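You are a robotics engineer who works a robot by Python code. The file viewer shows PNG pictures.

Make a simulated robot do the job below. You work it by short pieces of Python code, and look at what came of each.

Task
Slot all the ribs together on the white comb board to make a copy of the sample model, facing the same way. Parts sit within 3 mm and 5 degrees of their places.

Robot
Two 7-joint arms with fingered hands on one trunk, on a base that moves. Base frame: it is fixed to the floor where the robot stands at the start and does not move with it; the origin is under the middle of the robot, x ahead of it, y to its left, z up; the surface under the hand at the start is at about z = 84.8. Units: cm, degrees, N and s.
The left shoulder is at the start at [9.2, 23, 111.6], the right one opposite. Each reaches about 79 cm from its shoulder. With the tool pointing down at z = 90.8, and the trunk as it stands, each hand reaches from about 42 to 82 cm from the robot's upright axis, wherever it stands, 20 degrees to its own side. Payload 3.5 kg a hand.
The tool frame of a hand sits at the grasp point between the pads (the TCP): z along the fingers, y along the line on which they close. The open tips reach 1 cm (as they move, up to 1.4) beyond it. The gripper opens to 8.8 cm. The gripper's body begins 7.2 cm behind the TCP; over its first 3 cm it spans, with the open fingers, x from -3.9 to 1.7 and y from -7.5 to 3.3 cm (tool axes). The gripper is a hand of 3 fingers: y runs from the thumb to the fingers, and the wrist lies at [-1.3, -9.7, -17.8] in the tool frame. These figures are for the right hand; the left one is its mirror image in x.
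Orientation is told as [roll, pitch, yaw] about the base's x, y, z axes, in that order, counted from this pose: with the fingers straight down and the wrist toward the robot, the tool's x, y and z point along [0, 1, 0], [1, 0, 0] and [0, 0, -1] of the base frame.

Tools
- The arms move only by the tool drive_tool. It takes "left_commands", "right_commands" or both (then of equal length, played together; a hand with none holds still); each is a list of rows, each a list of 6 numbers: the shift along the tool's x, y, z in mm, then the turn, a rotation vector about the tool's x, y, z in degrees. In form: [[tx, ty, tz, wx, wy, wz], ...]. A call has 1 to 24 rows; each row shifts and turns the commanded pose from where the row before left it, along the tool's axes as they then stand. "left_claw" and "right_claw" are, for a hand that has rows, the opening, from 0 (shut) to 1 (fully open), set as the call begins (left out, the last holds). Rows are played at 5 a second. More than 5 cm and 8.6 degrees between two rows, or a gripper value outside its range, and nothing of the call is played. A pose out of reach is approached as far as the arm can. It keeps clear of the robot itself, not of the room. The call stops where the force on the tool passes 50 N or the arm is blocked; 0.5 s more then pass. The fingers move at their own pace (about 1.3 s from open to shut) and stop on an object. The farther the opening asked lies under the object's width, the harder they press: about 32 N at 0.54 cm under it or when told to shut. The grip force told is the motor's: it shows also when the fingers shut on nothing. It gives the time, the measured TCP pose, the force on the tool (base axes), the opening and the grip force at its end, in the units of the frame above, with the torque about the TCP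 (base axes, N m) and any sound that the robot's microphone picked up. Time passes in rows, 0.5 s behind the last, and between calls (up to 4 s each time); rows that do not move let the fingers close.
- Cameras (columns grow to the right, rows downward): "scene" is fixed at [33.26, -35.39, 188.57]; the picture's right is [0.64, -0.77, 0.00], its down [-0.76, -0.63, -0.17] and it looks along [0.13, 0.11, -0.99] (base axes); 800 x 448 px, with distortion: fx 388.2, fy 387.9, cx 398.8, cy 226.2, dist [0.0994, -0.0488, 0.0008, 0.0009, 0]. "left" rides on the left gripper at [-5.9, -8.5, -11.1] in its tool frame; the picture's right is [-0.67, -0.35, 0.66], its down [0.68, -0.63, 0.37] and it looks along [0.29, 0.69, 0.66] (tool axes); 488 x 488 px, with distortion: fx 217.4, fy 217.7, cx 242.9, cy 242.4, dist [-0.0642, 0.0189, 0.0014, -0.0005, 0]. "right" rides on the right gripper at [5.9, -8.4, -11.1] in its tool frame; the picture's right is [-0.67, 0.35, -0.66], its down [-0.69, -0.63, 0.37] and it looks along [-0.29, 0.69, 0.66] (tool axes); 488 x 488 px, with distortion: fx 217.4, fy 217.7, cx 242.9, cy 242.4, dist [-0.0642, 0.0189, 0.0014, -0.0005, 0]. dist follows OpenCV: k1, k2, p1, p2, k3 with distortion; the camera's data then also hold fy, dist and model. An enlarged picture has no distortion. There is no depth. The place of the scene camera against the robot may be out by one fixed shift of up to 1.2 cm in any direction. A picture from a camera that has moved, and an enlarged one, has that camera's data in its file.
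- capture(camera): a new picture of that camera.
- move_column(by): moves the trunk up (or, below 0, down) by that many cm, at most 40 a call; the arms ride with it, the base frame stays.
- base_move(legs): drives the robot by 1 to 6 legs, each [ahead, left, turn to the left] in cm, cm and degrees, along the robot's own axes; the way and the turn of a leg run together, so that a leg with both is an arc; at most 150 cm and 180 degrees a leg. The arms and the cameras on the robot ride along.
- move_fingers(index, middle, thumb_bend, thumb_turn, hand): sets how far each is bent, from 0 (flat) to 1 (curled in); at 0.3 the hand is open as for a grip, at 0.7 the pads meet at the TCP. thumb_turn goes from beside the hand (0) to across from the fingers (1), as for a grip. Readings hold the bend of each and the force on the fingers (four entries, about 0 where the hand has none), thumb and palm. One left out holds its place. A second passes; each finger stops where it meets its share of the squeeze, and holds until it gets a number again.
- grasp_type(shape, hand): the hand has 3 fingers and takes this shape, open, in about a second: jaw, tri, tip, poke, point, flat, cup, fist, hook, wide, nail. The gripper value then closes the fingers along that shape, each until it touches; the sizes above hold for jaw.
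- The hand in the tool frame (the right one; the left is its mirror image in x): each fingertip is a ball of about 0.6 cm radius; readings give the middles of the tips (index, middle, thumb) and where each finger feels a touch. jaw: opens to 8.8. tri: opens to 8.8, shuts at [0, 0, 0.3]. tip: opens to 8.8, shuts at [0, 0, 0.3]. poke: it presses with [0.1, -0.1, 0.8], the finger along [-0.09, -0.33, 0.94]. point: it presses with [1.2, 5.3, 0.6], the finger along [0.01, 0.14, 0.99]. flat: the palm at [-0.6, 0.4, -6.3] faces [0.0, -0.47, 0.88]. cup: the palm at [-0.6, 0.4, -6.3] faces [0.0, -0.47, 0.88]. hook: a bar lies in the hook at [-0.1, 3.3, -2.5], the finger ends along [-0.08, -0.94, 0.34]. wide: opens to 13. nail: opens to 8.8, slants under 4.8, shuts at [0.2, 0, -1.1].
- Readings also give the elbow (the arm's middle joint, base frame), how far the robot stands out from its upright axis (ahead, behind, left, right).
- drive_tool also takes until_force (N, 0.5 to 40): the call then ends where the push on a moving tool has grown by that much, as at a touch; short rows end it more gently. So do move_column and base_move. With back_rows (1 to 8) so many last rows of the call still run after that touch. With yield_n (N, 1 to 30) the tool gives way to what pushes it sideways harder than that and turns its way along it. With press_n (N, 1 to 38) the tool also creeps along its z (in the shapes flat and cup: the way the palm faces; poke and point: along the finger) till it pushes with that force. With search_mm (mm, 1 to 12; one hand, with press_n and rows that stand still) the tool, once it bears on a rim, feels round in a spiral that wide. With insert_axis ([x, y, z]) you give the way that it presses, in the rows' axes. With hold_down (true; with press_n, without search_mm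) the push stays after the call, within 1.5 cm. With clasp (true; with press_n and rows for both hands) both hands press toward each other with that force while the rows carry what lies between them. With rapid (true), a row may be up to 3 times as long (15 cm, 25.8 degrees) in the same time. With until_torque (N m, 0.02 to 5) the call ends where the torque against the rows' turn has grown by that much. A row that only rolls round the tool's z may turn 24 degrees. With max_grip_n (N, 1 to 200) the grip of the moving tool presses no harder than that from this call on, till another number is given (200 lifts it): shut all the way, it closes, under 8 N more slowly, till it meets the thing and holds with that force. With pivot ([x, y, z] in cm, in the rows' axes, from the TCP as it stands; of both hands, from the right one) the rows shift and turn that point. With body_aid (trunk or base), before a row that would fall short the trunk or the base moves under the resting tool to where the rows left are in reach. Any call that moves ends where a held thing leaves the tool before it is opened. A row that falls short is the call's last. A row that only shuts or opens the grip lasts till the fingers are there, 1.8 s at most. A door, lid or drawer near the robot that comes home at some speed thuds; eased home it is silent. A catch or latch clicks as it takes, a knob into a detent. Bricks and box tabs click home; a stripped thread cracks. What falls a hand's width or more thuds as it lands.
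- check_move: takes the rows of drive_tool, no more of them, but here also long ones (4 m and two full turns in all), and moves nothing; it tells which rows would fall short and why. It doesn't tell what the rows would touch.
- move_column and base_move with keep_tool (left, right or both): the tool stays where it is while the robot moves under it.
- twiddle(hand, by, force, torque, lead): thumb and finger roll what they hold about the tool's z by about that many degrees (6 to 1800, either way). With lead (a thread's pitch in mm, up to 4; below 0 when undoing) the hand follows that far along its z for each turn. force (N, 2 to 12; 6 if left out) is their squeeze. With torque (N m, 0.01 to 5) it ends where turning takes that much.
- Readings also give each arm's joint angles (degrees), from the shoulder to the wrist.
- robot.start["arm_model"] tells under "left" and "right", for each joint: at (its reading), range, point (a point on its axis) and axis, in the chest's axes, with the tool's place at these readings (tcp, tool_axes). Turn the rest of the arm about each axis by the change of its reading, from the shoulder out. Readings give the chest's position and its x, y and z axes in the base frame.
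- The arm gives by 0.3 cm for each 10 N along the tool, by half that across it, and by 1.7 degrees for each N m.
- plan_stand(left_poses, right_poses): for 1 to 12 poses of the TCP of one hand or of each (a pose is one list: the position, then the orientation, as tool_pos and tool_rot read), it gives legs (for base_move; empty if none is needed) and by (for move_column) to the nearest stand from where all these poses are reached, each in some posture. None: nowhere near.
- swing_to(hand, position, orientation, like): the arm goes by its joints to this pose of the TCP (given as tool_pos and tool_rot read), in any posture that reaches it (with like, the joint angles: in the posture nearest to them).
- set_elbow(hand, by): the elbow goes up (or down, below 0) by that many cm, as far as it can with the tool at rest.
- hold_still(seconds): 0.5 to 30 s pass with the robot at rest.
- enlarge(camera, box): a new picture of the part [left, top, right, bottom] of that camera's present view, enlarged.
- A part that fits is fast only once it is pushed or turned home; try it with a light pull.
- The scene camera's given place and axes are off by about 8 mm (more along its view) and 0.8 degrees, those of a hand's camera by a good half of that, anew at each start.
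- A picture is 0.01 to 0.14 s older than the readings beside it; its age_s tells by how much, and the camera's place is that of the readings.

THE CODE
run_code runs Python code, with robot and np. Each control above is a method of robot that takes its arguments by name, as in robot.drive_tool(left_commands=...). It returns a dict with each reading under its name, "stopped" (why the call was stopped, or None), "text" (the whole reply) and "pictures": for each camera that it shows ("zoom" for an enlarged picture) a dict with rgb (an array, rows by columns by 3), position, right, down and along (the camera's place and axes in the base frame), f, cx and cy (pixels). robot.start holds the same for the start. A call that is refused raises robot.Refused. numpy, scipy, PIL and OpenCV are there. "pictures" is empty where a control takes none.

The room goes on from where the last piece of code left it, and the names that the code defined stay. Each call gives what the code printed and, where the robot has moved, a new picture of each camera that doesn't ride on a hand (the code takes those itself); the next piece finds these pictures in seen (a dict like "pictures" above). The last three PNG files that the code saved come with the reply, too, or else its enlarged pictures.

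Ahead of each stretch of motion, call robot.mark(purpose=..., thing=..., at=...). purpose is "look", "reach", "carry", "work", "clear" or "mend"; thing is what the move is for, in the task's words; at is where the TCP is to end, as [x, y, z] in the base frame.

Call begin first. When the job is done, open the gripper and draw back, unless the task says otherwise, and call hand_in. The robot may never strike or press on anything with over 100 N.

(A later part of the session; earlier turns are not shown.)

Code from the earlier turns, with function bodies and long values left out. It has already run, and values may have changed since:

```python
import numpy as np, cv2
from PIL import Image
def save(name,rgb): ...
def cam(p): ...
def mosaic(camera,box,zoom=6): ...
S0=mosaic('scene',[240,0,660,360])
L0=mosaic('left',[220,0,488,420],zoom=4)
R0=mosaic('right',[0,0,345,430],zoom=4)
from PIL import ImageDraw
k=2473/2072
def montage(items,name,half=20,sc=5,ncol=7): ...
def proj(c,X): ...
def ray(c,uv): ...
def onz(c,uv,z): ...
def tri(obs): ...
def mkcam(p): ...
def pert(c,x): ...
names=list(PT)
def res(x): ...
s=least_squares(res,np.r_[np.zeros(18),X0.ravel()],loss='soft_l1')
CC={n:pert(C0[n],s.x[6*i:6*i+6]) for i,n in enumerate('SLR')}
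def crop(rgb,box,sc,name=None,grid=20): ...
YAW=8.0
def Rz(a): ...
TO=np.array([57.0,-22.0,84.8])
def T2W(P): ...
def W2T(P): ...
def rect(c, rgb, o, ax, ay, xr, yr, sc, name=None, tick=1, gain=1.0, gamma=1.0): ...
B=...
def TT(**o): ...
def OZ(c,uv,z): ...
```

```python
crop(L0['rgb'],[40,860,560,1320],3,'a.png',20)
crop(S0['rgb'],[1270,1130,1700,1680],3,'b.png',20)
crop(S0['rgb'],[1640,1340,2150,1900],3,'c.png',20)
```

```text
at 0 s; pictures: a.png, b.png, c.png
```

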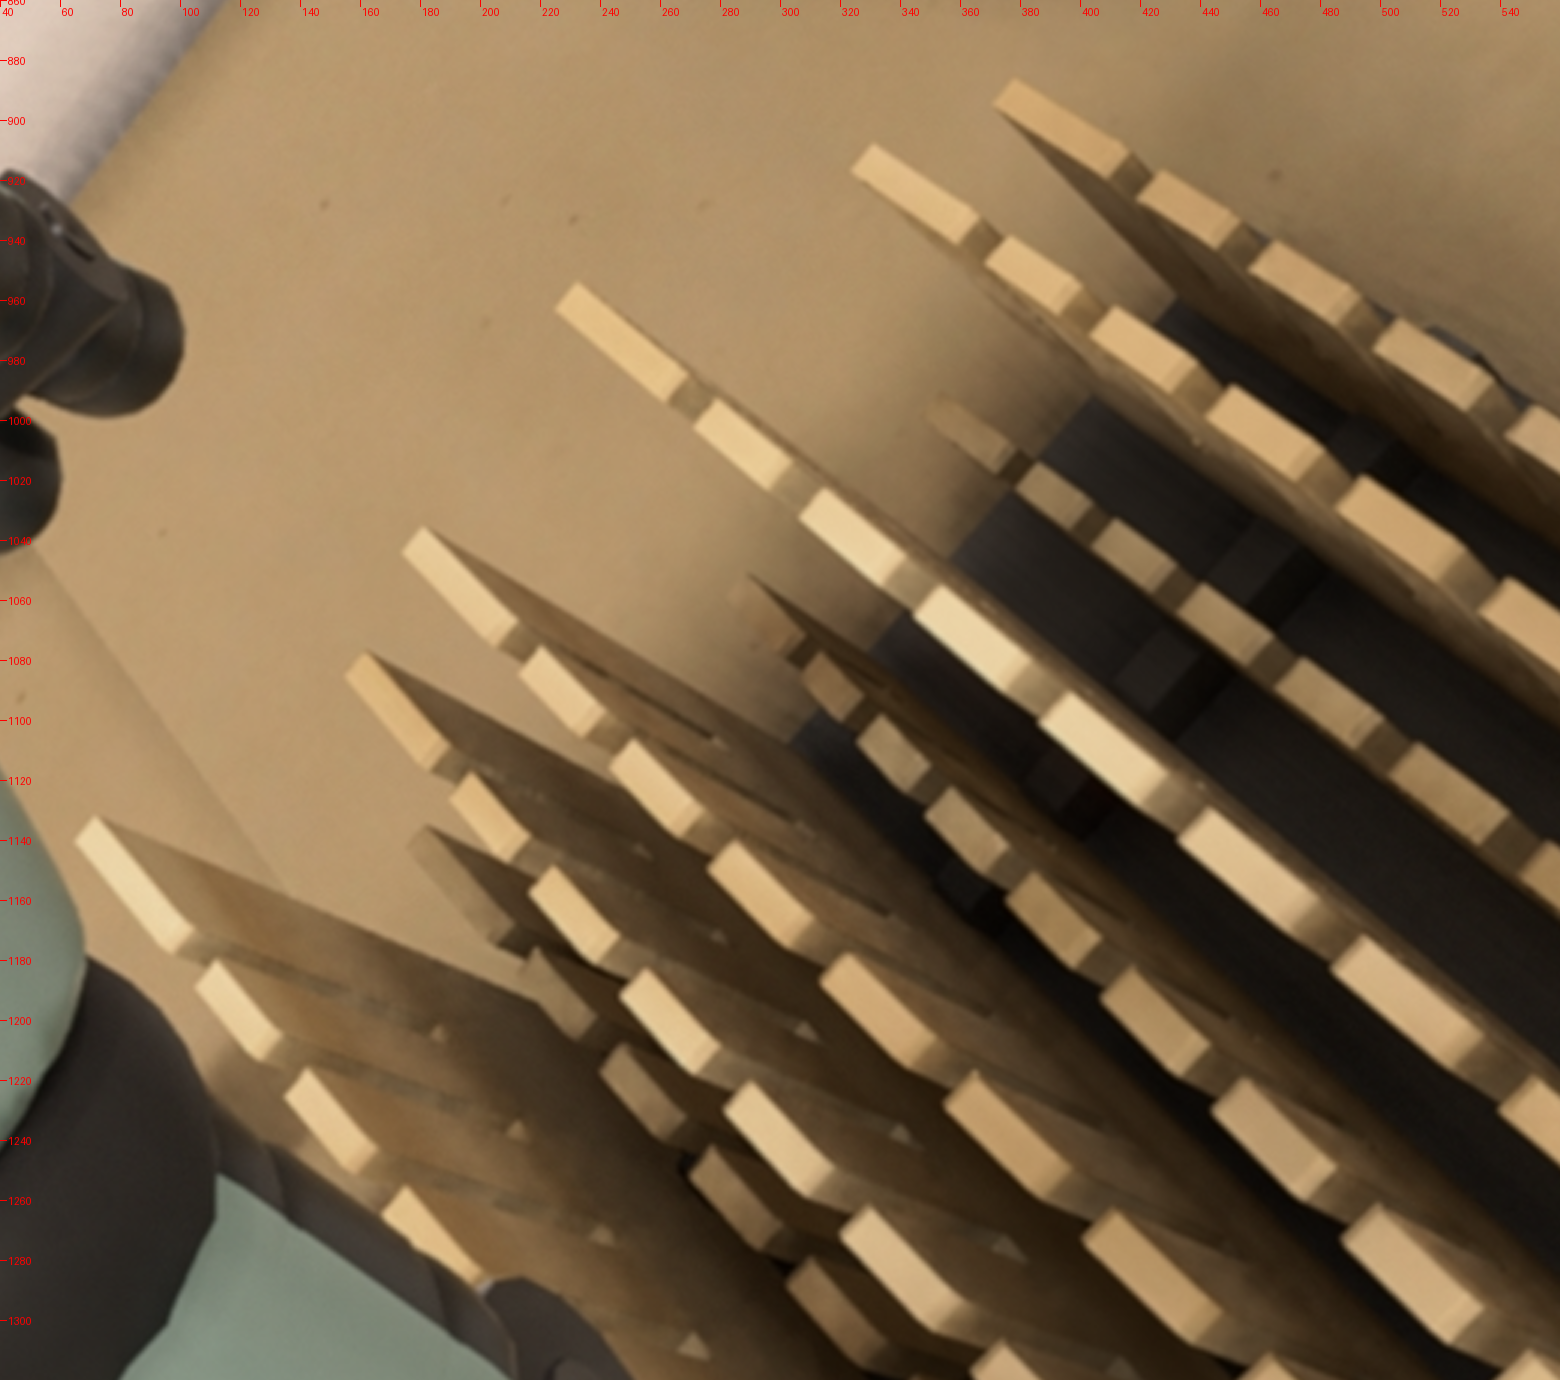

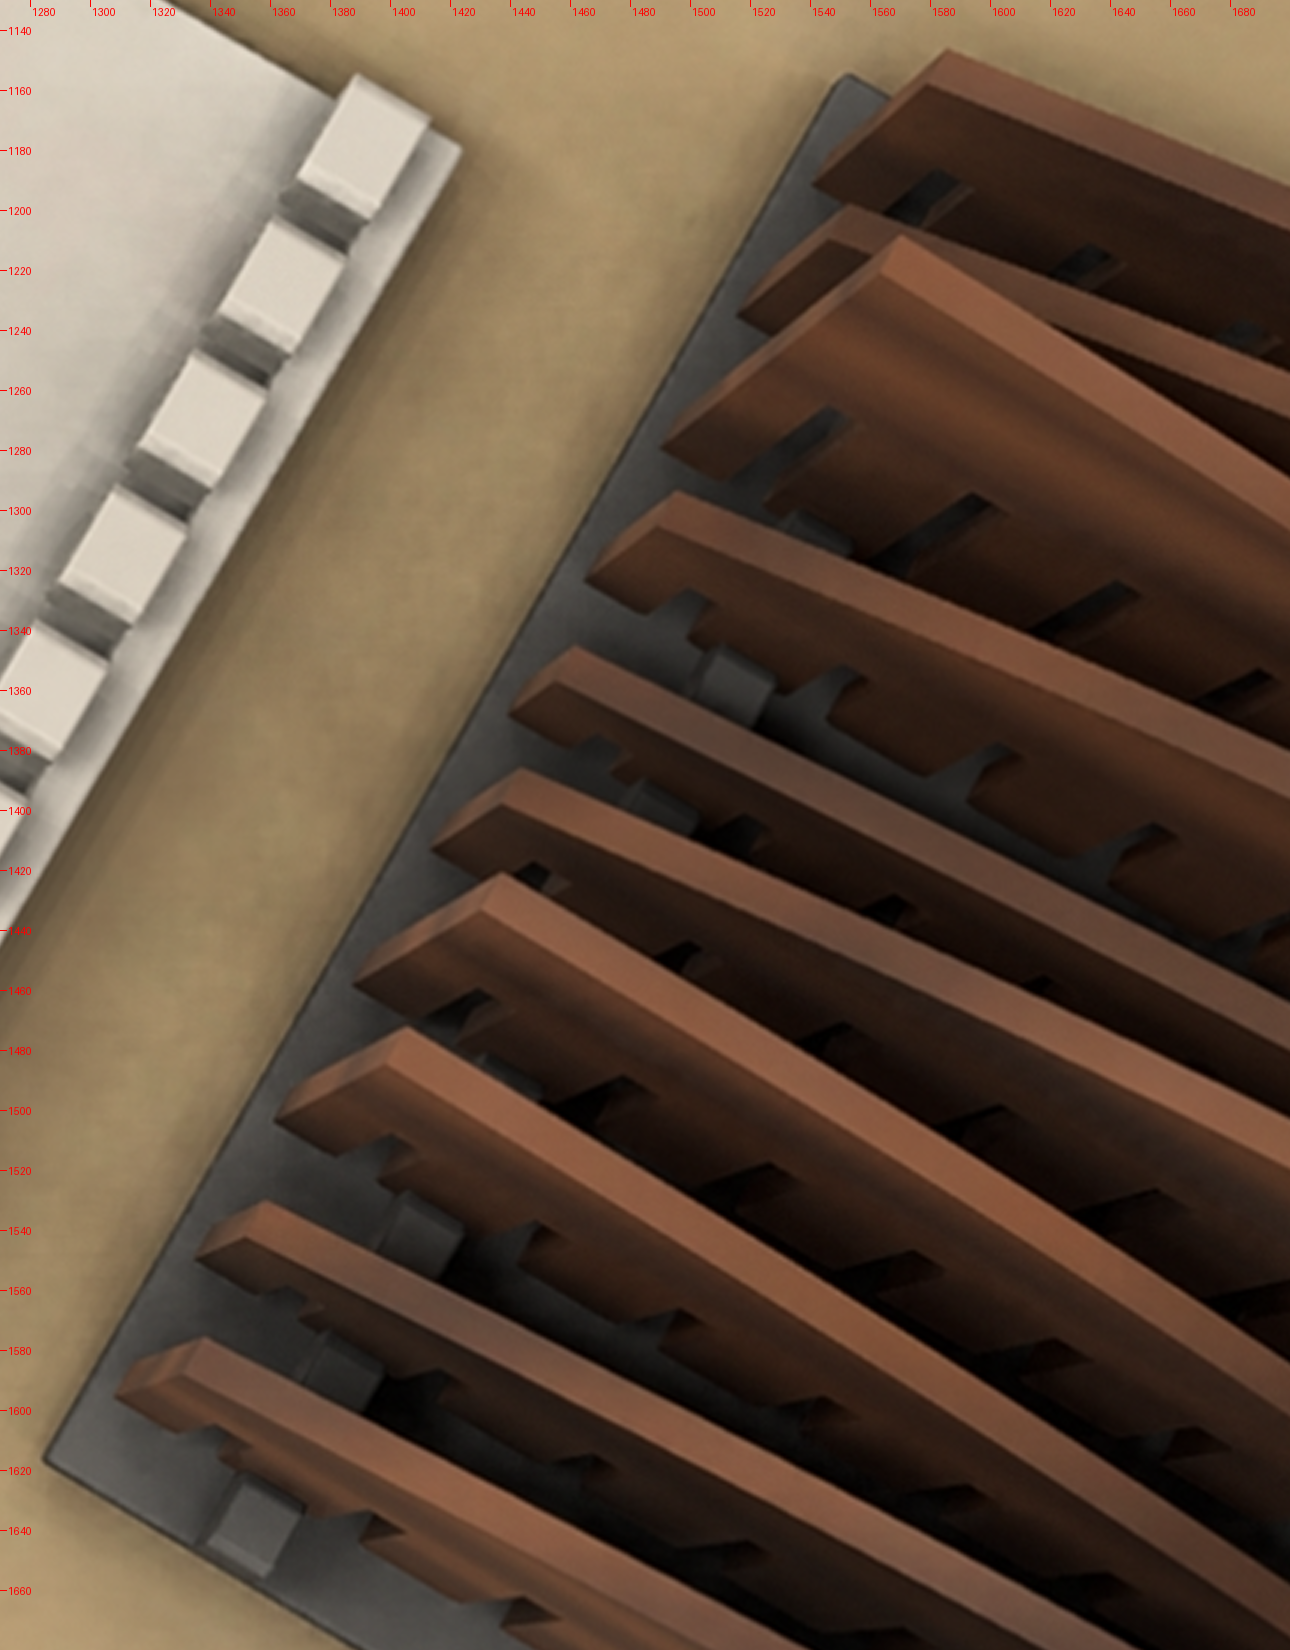

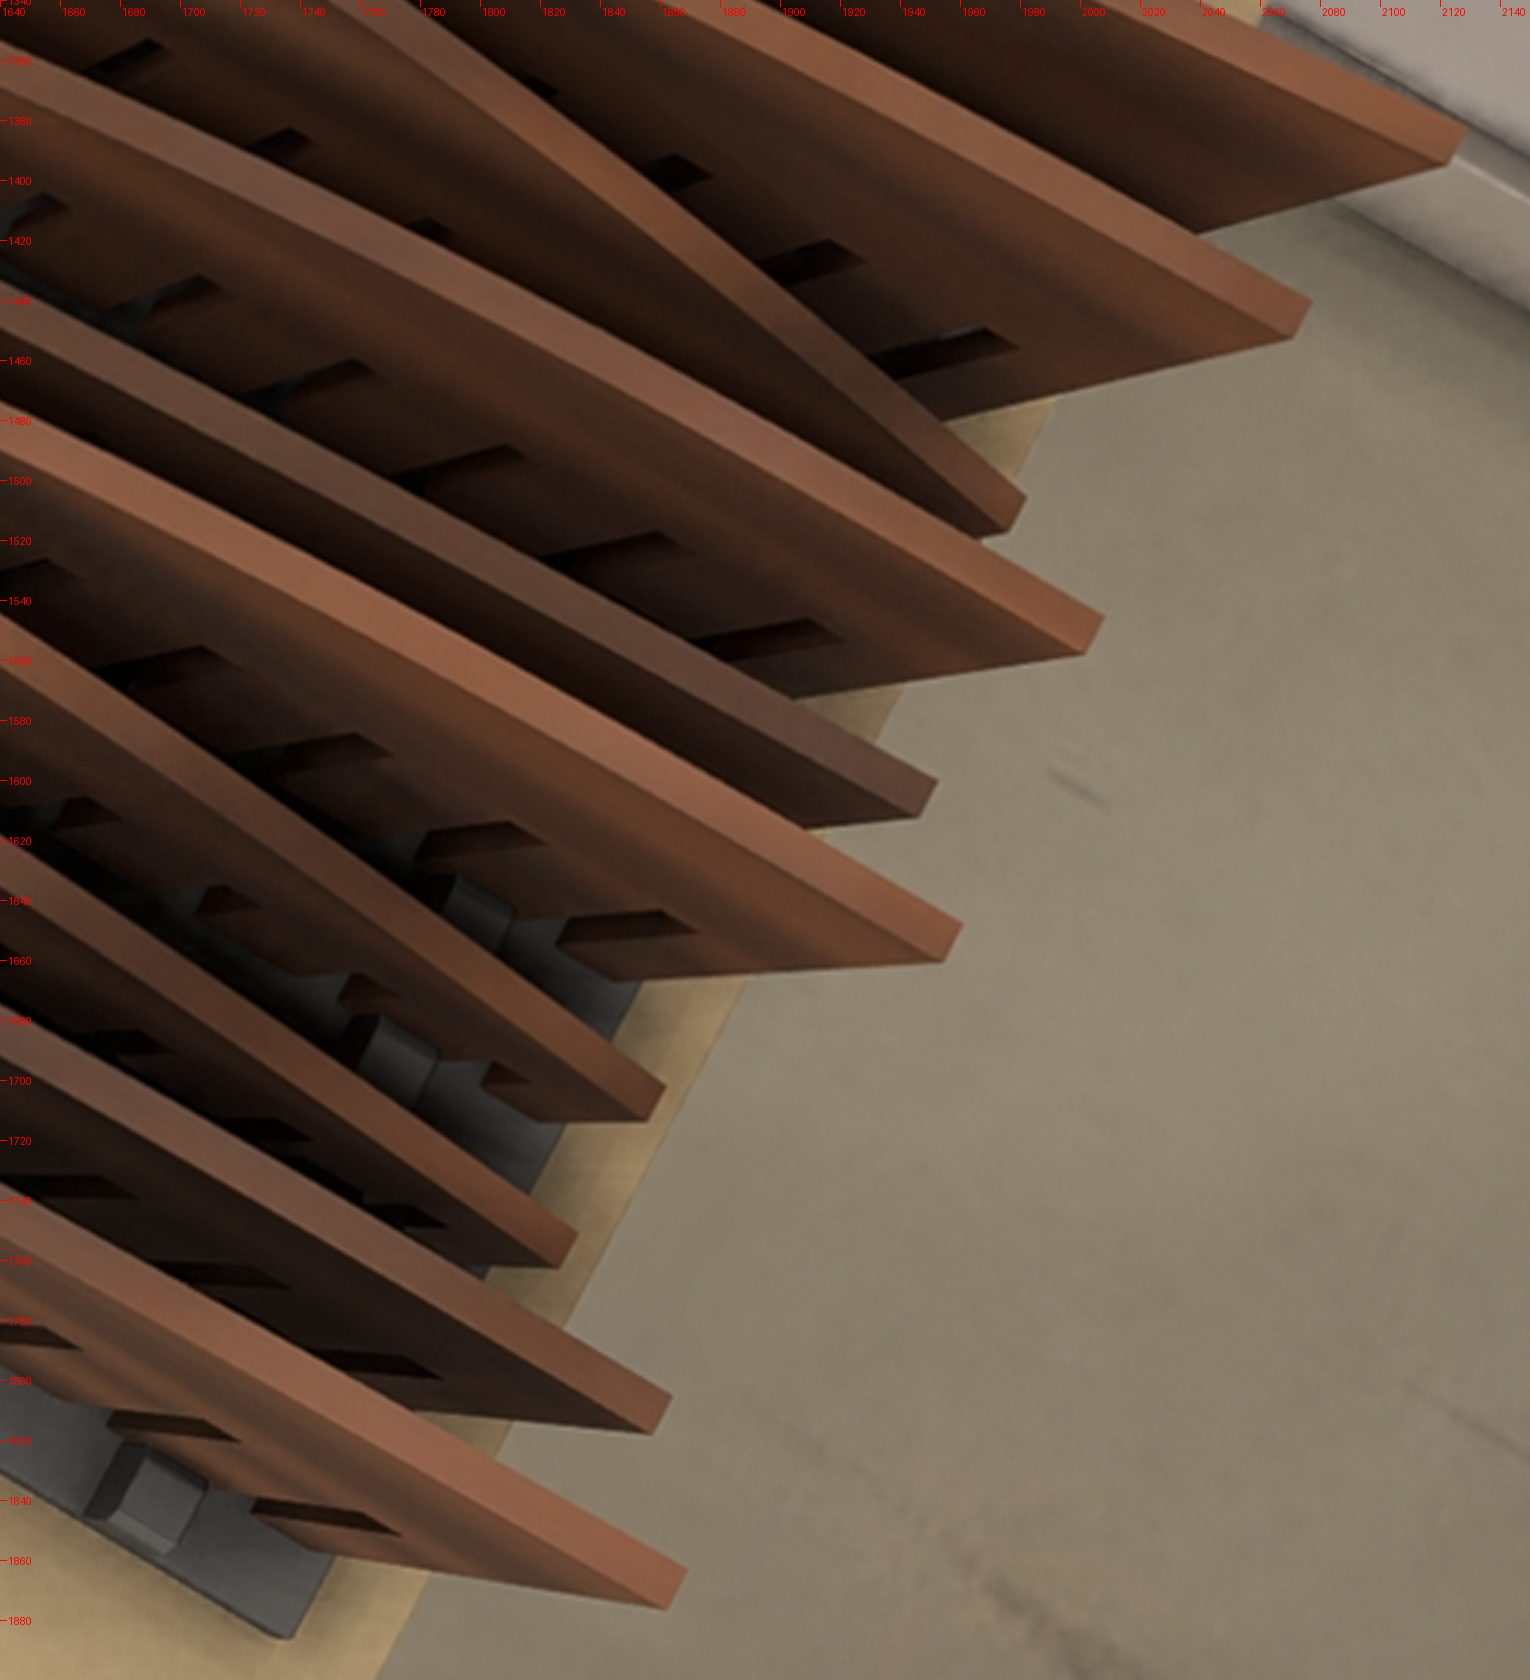

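```python
def cp(o,sc,p): return (o[0]+p[0]/sc,o[1]+p[1]/sc)
Sn=[(1241,1058),(1092,962),(883,794),(789,762),(566,588),(522,606),(396,535),(310,502),(92,340)]
Sb=[(1289,1111),(1155,1032),(1024,954),(895,874),(764,796),(635,718),(504,640),(378,563),(248,486)]
Ln=[(1411,319),(1261,442),(1092,541),(952,693),(752,821),(674,945),(546,1062),(458,1158),(260,1300)]
Sf=[(1458,948),(1312,813),None,(1005,530),None,(726,398),(595,351),None,(277,88)]
Lf=[(1015,78),(873,143),(943,395),(577,283),(750,574),(424,526),(367,650),(428,825),(95,816)]
def onplane(c,uv,axis,val):
    c=CC[c] if isinstance(c,str) else c
    o=W2T(c['C']); d=ray(c,np.array(uv,float))@Rz(YAW); return o+d*((val-o[axis])/d[...,axis])[...,None] if d.ndim>1 else o+d*(val-o[axis])/d[axis]
for i in range(9):
    a=TT(S=cp((90,820),3,Sn[i]),L=cp((460,1180),2.5,Ln[i])); b=OZ('S',cp((90,820),3,Sb[i]),0.6)
    f=TT(S=cp((340,310),3,Sf[i]),L=cp((40,860),3,Lf[i])) if Sf[i] else onplane('L',cp((40,860),3,Lf[i]),0,13.3)
    print(i,a,b,f)
print('dark')
Db=[(115,1394),(194,1257),(274,1119),(353,985),(431,850),(509,715),(585,580),(661,447),(737,315),(812,184)]
Dt=[(183,1370),(247,1235),(388,1060),(483,906),(502,802),(557,680),(659,526),(881,270),(830,238),(928,83)]
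Dr=[(667,1610),(652,1435),(558,1268),(646,1122),(943,962),(918,817),(1085,654),(1007,532),(1292,338),(1448,166)]
for i in range(10):
    b=OZ('S',cp((1270,1130),3,Db[i]),0.6)
    print(i,b,onplane('S',cp((1270,1130),3,Dt[i]),1,b[1]),onplane('S',cp((1640,1340),3,Dr[i]),1,-42.8))
print(OZ('S',cp((1640,1340),3,(308,1549)),0.6),OZ('S',cp((1640,1340),3,(538,1122)),0.6),OZ('S',cp((1640,1340),3,(612,981)),0.6))
```

```text
0 [-13.97  18.23   4.23] [-13.89  18.21   0.6 ] [13.27 18.26  8.79]
1 [-13.98  20.59   5.12] [-13.92  20.61   0.6 ] [13.27 20.62 10.49]
2 [-13.97  22.96   9.61] [-13.93  22.97   0.6 ] [13.3  23.01  4.56]
3 [-13.96  25.34   6.88] [-13.9   25.33   0.6 ] [13.28 25.39 13.8 ]
4 [-13.97  27.73  11.17] [-13.91  27.7    0.6 ] [13.3  27.72  5.45]
5 [-13.98  30.07   6.46] [-13.91  30.06   0.6 ] [13.27 30.11 12.99]
6 [-13.97  32.48   5.87] [-13.92  32.46   0.6 ] [13.27 32.46 12.14]
7 [-13.97  34.82   3.69] [-13.91  34.79   0.6 ] [13.3  34.84  7.85]
8 [-13.99  37.13   7.47] [-13.93  37.18   0.6 ] [13.26 37.22 14.69]
dark
0 [-11.21 -21.34   0.6 ] [-11.23 -21.34   6.66] [-11.4  -42.8   14.34]
1 [ -8.86 -21.34   0.6 ] [ -8.92 -21.34   5.19] [ -9.04 -42.8   11.06]
2 [ -6.48 -21.35   0.6 ] [ -6.54 -21.35   9.36] [ -6.63 -42.8    4.87]
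3 [ -4.14 -21.37   0.6 ] [ -4.15 -21.37   9.82] [ -4.3  -42.8    5.24]
4 [ -1.78 -21.37   0.6 ] [ -1.77 -21.37   5.56] [ -1.98 -42.8   12.37]
5 [  0.59 -21.38   0.6 ] [  0.6  -21.38   3.85] [  0.4  -42.8    9.08]
6 [  2.97 -21.35   0.6 ] [  2.86 -21.35   5.55] [  2.73 -42.8   11.73]
7 [  5.33 -21.34   0.6 ] [  5.23 -21.34  13.24] [  5.11 -42.8    6.94]
8 [  7.7  -21.34   0.6 ] [  7.6  -21.34   6.22] [  7.42 -42.8   13.01]
9 [ 10.06 -21.33   0.6 ] [  9.95 -21.33   7.24] [  9.73 -42.8   15.02]
[-11.25 -42.96   0.6 ] [ -4.14 -42.98   0.6 ] [ -1.78 -42.97   0.6 ]
at 0 s; pictures: none, as the robot has not moved
```

```python
crop(S0['rgb'],[1020,380,1760,880],2.2,'a.png',20)
crop(S0['rgb'],[1060,0,2060,720],1.7,'b.png',40)
crop(L0['rgb'],[50,0,760,720],2.2,'c.png',20)
```

```text
at 0 s; pictures: a.png, b.png, c.png
```

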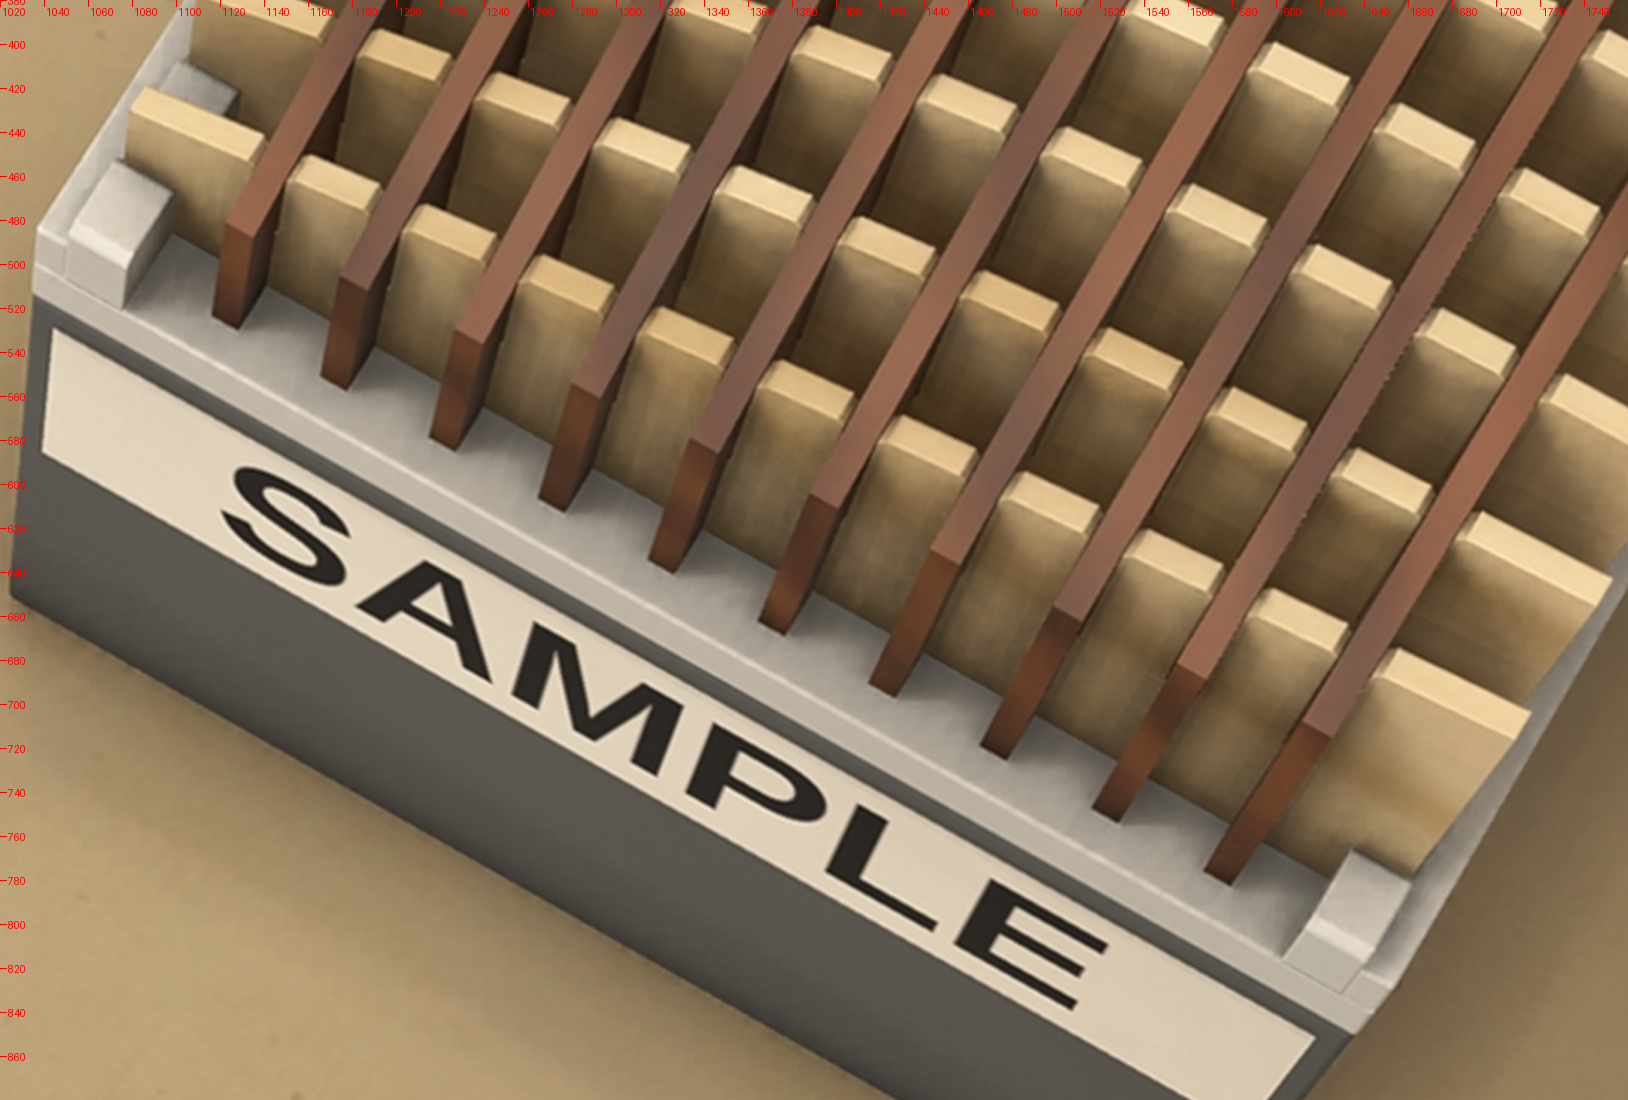

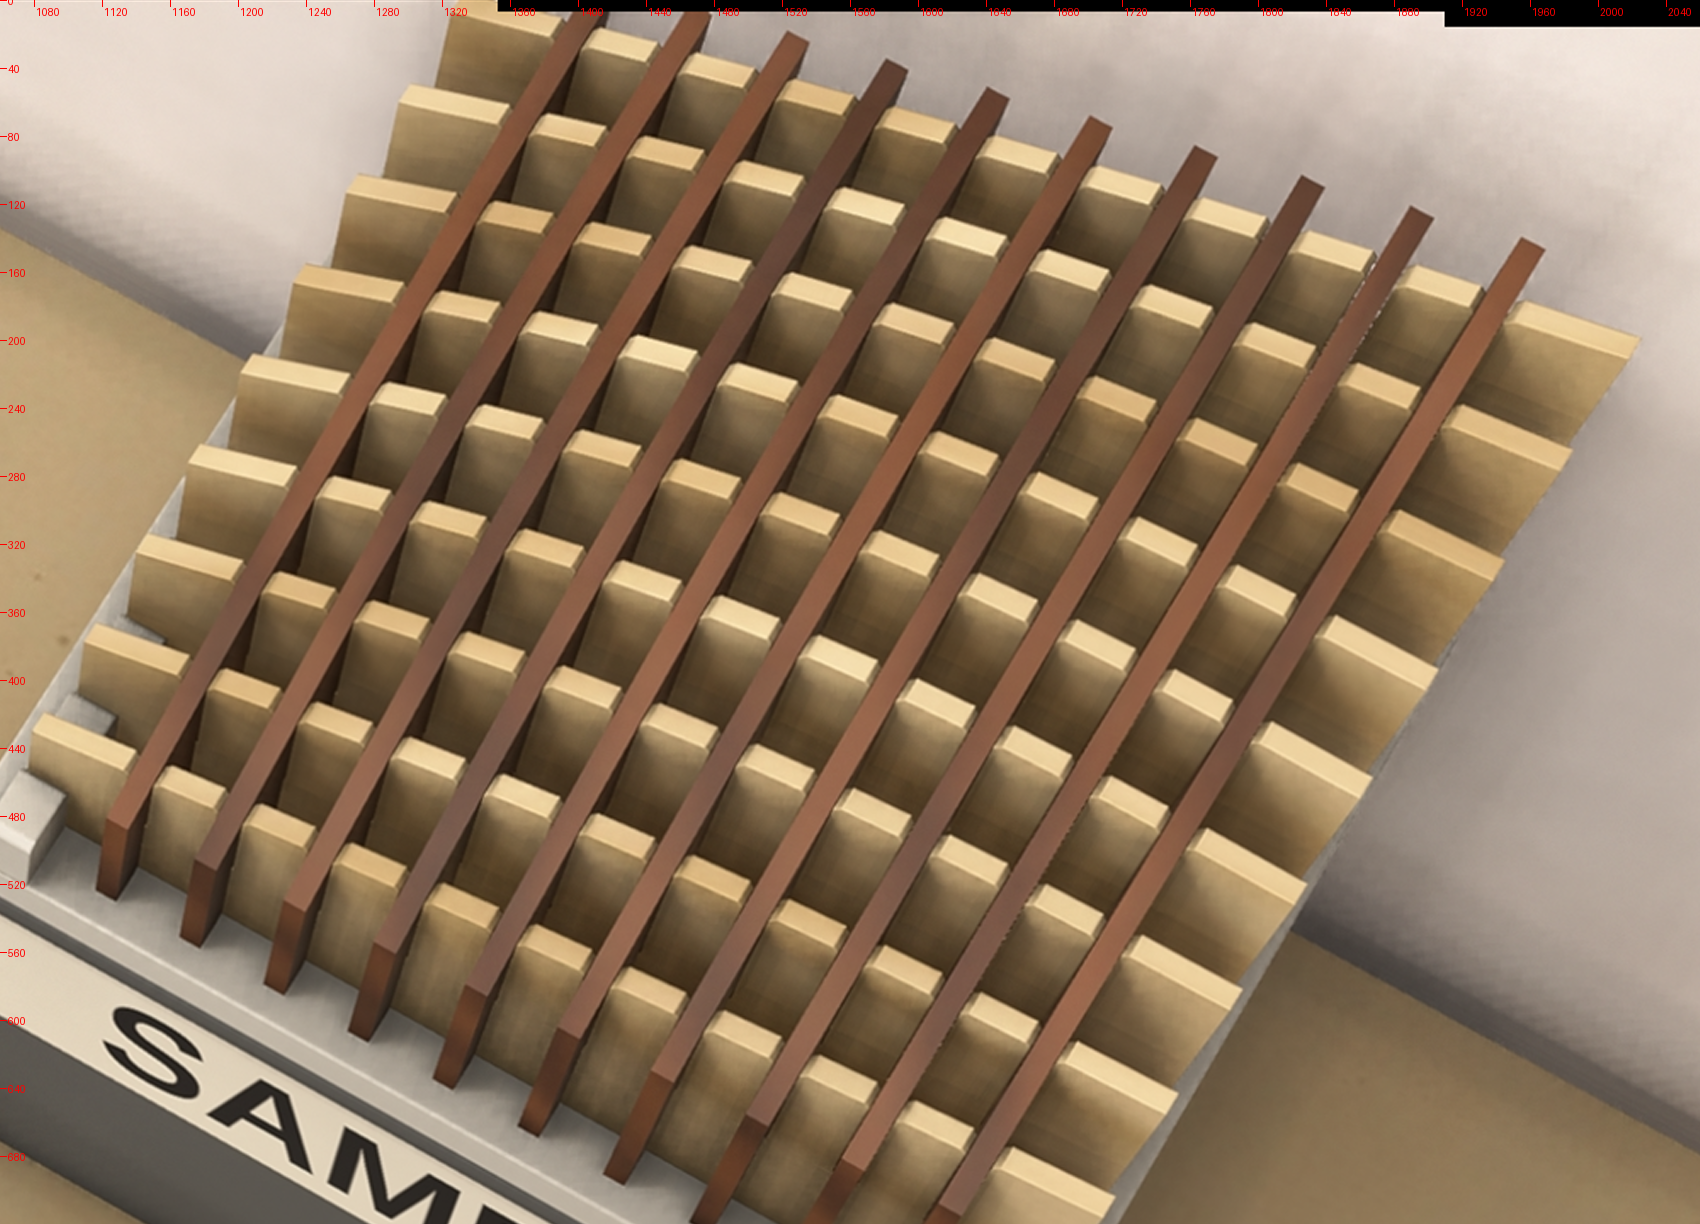

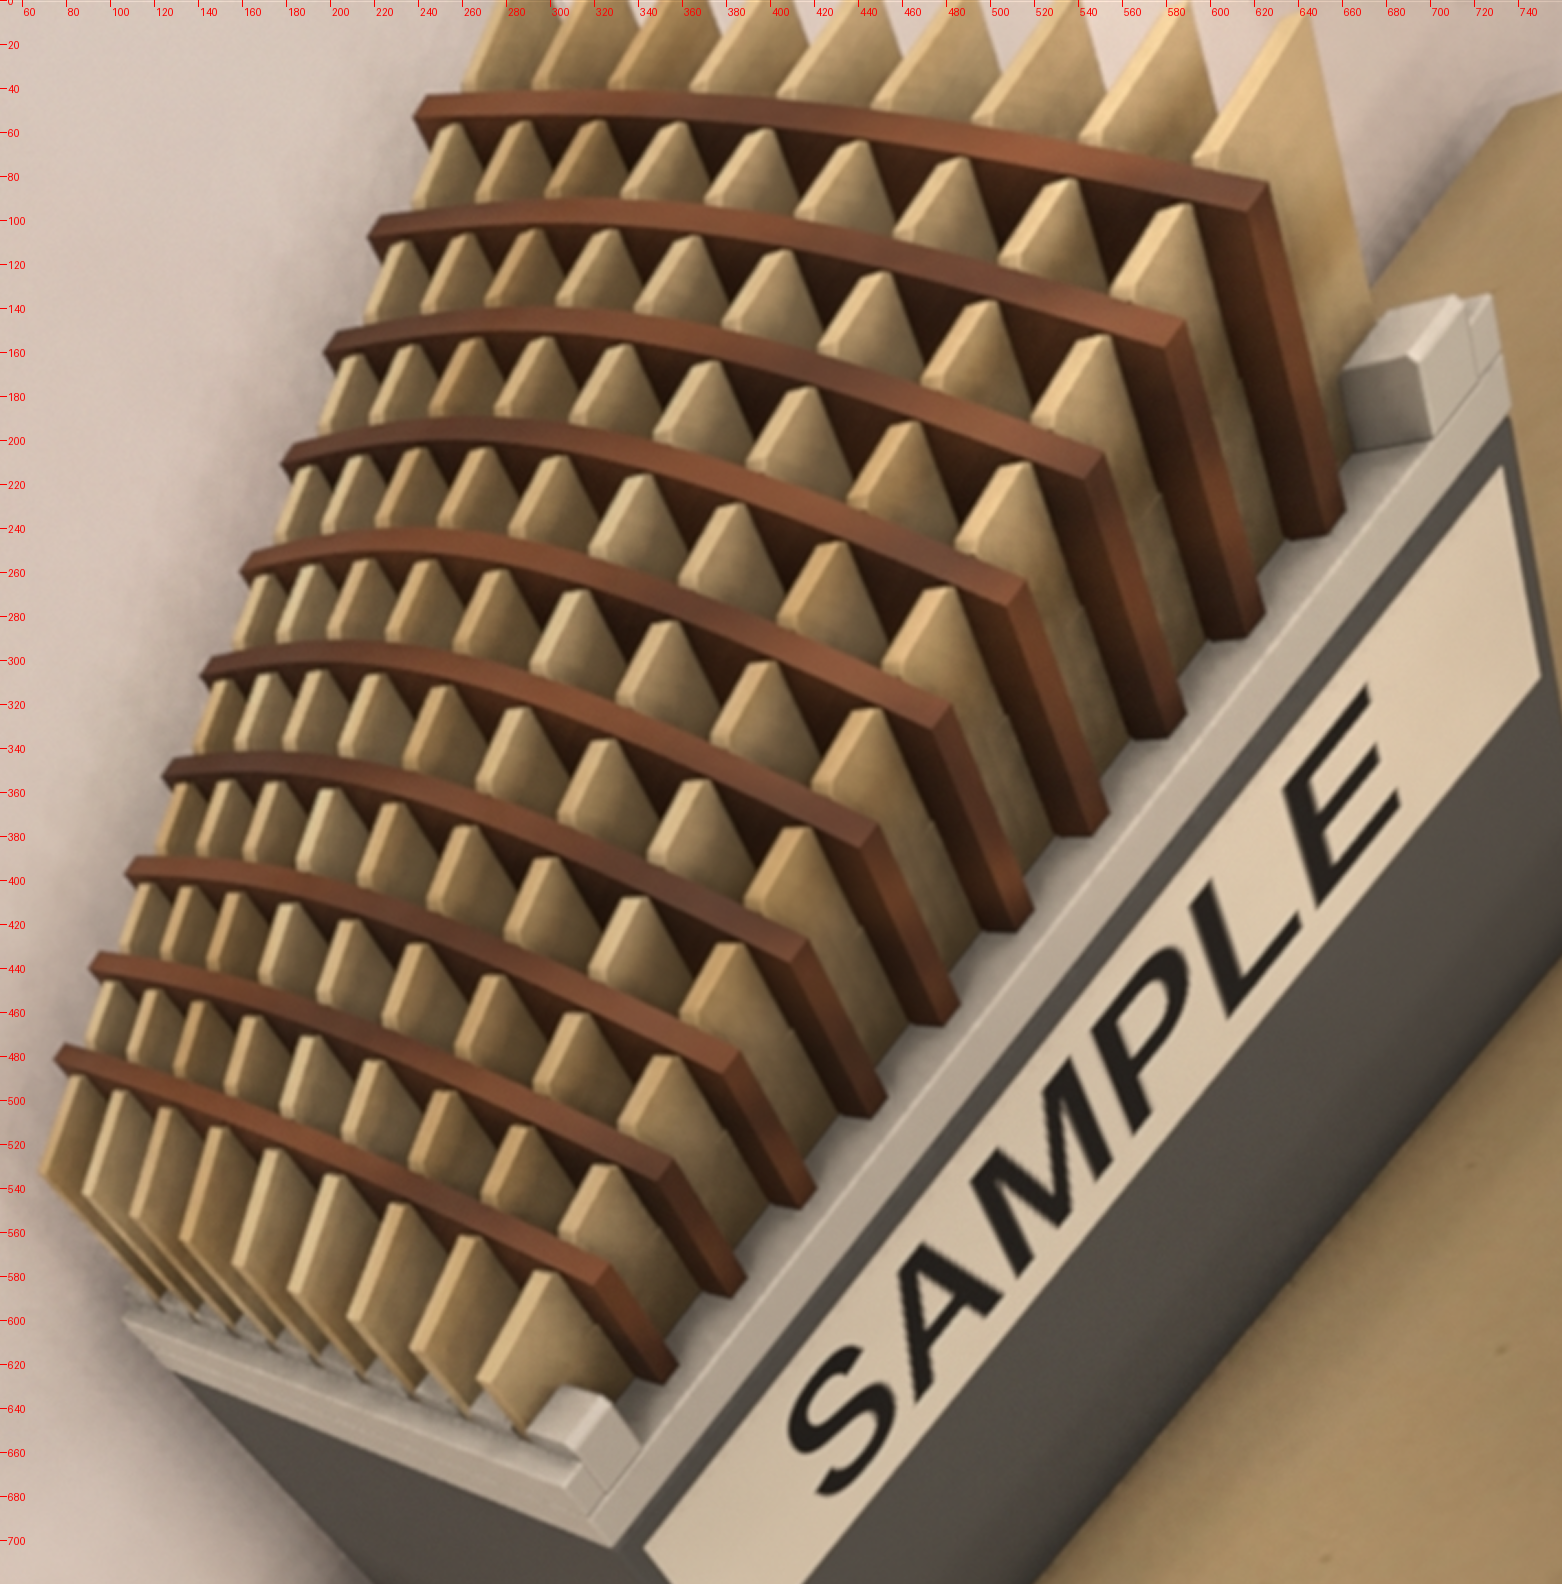

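```python
crop(R0['rgb'],[630,60,1360,770],2.2,'a.png',20)
```

```text
at 0 s; pictures: a.png
```

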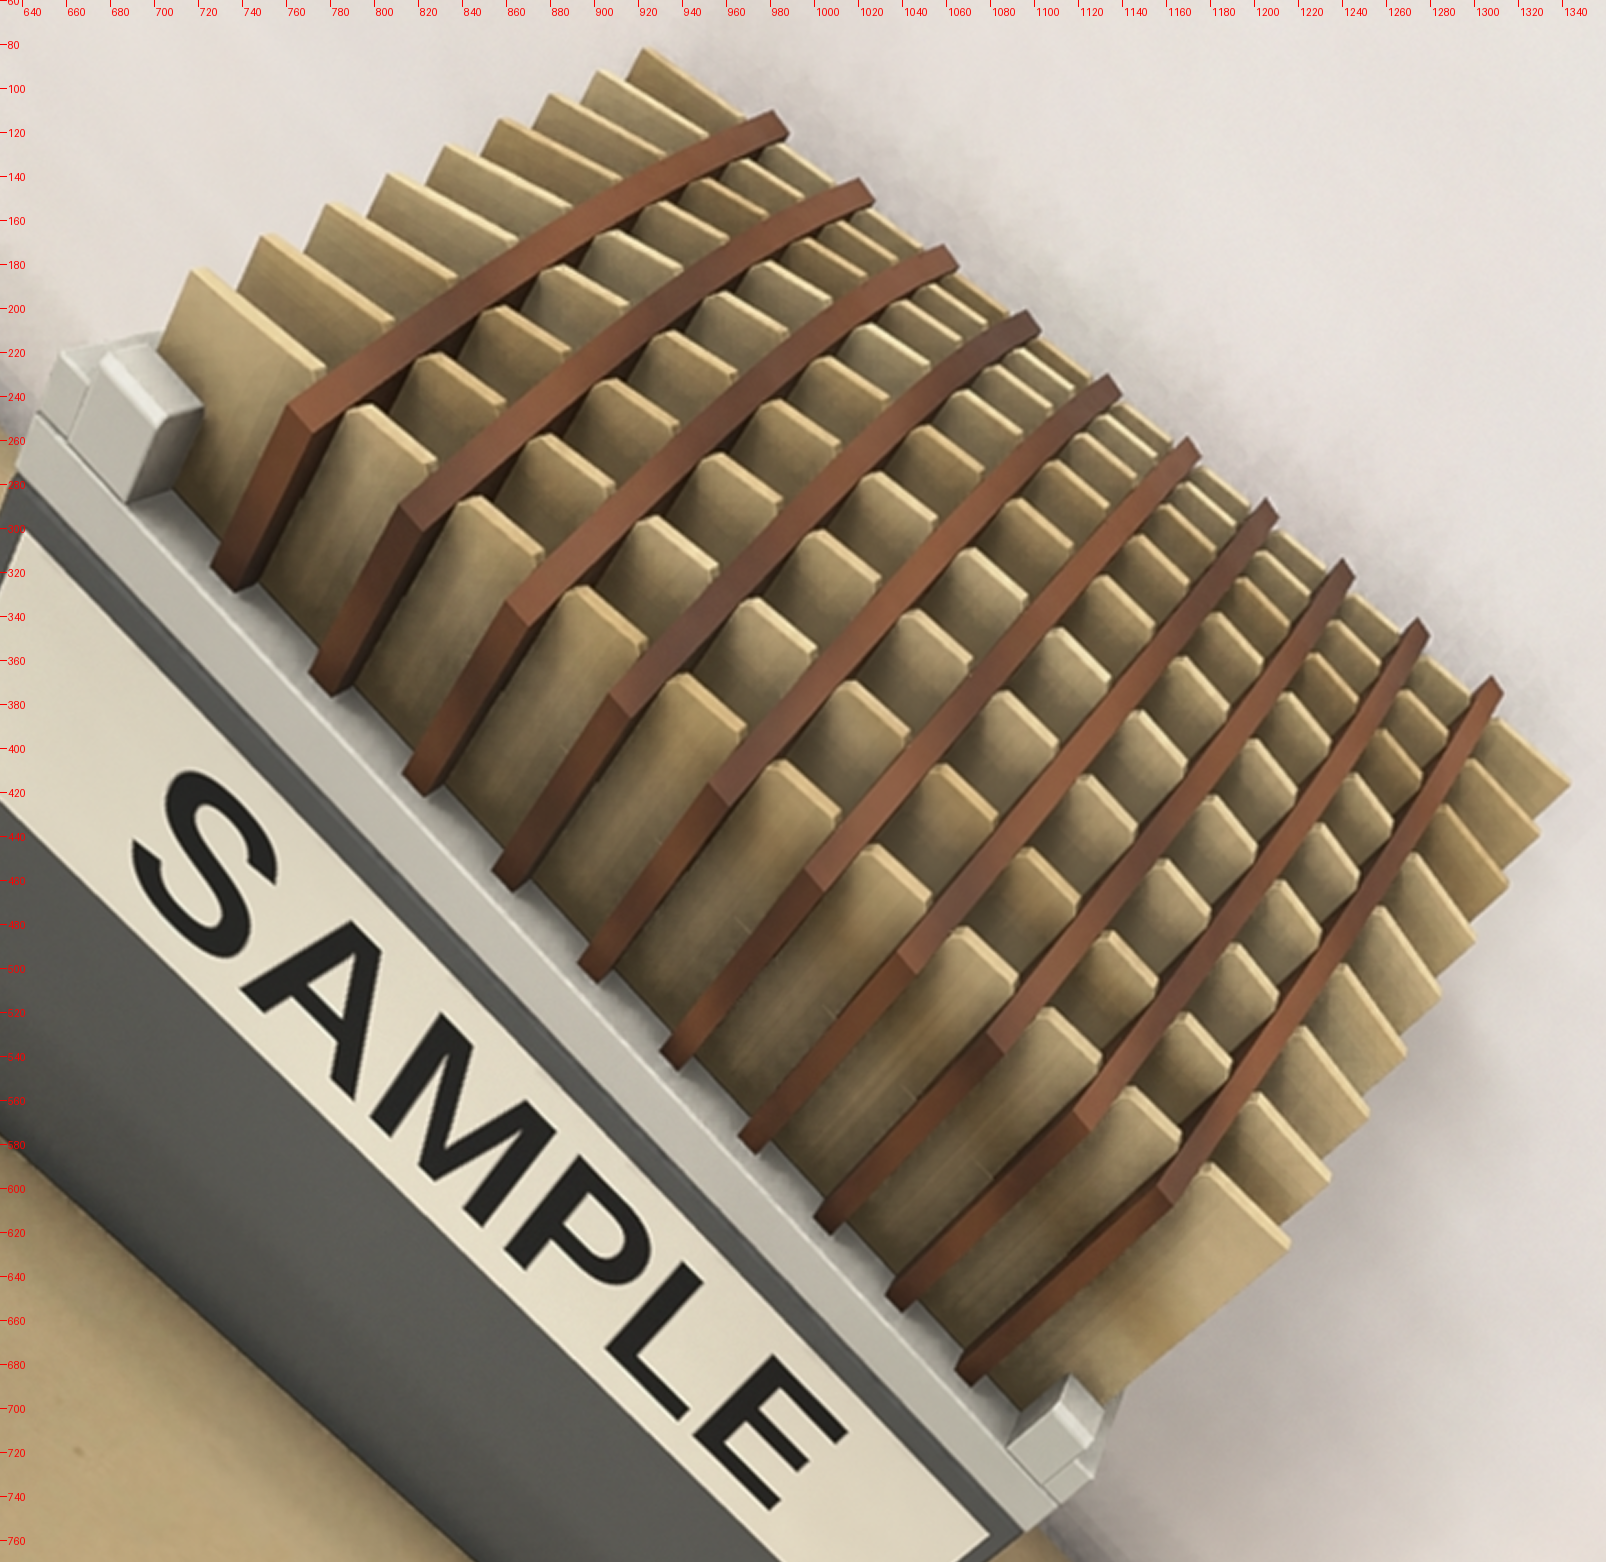

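```python
oS=(1020,380); oSb=(1060,0); oL=(50,0); oR=(630,60)
# dark near end, left-face top corner / bottom
Sd=[(225,221),(341,273),(456,327),(573,381),(691,437),(810,493),(933,546),(1055,603),(1178,659),(1305,717)]
Ld=[(594,1287),(659,1181),(724,1073),(792,962),(861,848),(932,728),(1008,607),(1085,478),(1167,348),(1250,212)]
Rd=[(286,404),(399,503),(506,598),(610,692),(710,783),(806,868),(898,952),(987,1032),(1073,1109),(1158,1183)]
Sdb=[(212,314),(320,376),(429,437),(538,499),(648,560),(758,622),(868,683),(979,745),(1091,807),(1204,871)]
Rdb=[(210,567),(308,673),(402,774),(492,871),(577,963),(659,1051),(738,1135),(813,1215),(886,1292),(954,1367)]
Ldf=[(53,1057),(88,967),(125,873),(162,775),(200,675),(239,571),(281,464),(323,353),(367,237),(413,118)]
Rdf=[(773,110),(860,177),(945,243),(1027,310),(1108,373),(1188,436),(1267,497),(1343,558),(1418,617),(1493,675)]
for i in range(10):
    print(i,TT(S=cp(oS,2.2,Sd[i]),L=cp(oL,2.2,Ld[i]),R=cp(oR,2.2,Rd[i])),TT(S=cp(oS,2.2,Sdb[i]),R=cp(oR,2.2,Rdb[i])),TT(L=cp(oL,2.2,Ldf[i]),R=cp(oR,2.2,Rdf[i])))
print('light')
Sl=[(33,733),(85,644),(135,555),(188,463),(241,373),(294,283),(346,193),(399,101)]
Rl=[(193,272),(261,238),(326,207),(388,176),(445,147),(499,120),(549,96),(597,72),(644,50)]
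Sr=[(1103,1214),(1165,1114),(1230,1009),(1294,904),(1360,799),(1426,689),(1492,581),(1560,470),(1629,359)]
Rr=[(1288,1249),(1329,1183),(1368,1119),(1405,1057),(1440,998),(1474,943),(1507,887),(1539,834),(1569,786)]
for i in range(9):
    print(i,TT(S=cp(oSb,1.7,Sl[i]),R=cp(oR,2.2,Rl[i])) if i<8 else onplane('R',cp(oR,2.2,Rl[i]),1,11.5),TT(S=cp(oSb,1.7,Sr[i]),R=cp(oR,2.2,Rr[i])))
```

```text
0 [21.38  8.86 17.19] [21.39  8.84 13.87] [42.97  8.84 21.83]
1 [21.38  6.46 17.57] [21.36  6.46 13.88] [43.    6.49 22.47]
2 [21.36  4.1  17.93] [21.35  4.08 13.89] [42.95  4.12 23.13]
3 [21.37  1.72 18.27] [21.33  1.7  13.91] [43.    1.74 23.76]
4 [21.38 -0.66 18.59] [21.34 -0.66 13.9 ] [43.01 -0.61 24.41]
5 [21.36 -3.02 18.97] [21.33 -3.02 13.91] [43.08 -2.98 25.05]
6 [21.42 -5.4  19.27] [21.32 -5.38 13.93] [43.05 -5.36 25.71]
7 [21.4  -7.76 19.64] [21.32 -7.73 13.95] [43.11 -7.73 26.34]
8 [ 21.38 -10.11  19.97] [ 21.32 -10.1   13.98] [ 43.1 -10.1  27. ]
9 [ 21.39 -12.49  20.33] [ 21.33 -12.46  13.94] [ 43.13 -12.49  27.65]
light
0 [22.37 11.43 17.12] [ 22.48 -15.7   21.26]
1 [24.75 11.45 17.54] [ 24.76 -15.71  22.12]
2 [27.1  11.47 17.99] [ 27.16 -15.72  22.95]
3 [29.53 11.48 18.45] [ 29.51 -15.71  23.79]
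4 [31.91 11.49 18.9 ] [ 31.86 -15.71  24.62]
5 [34.27 11.49 19.37] [ 34.29 -15.72  25.43]
6 [36.65 11.5  19.79] [ 36.61 -15.7   26.31]
7 [39.07 11.52 20.24] [ 38.98 -15.69  27.17]
8 [41.47 11.5  20.72] [ 41.37 -15.72  27.98]
at 0 s; pictures: none, as the robot has not moved
```

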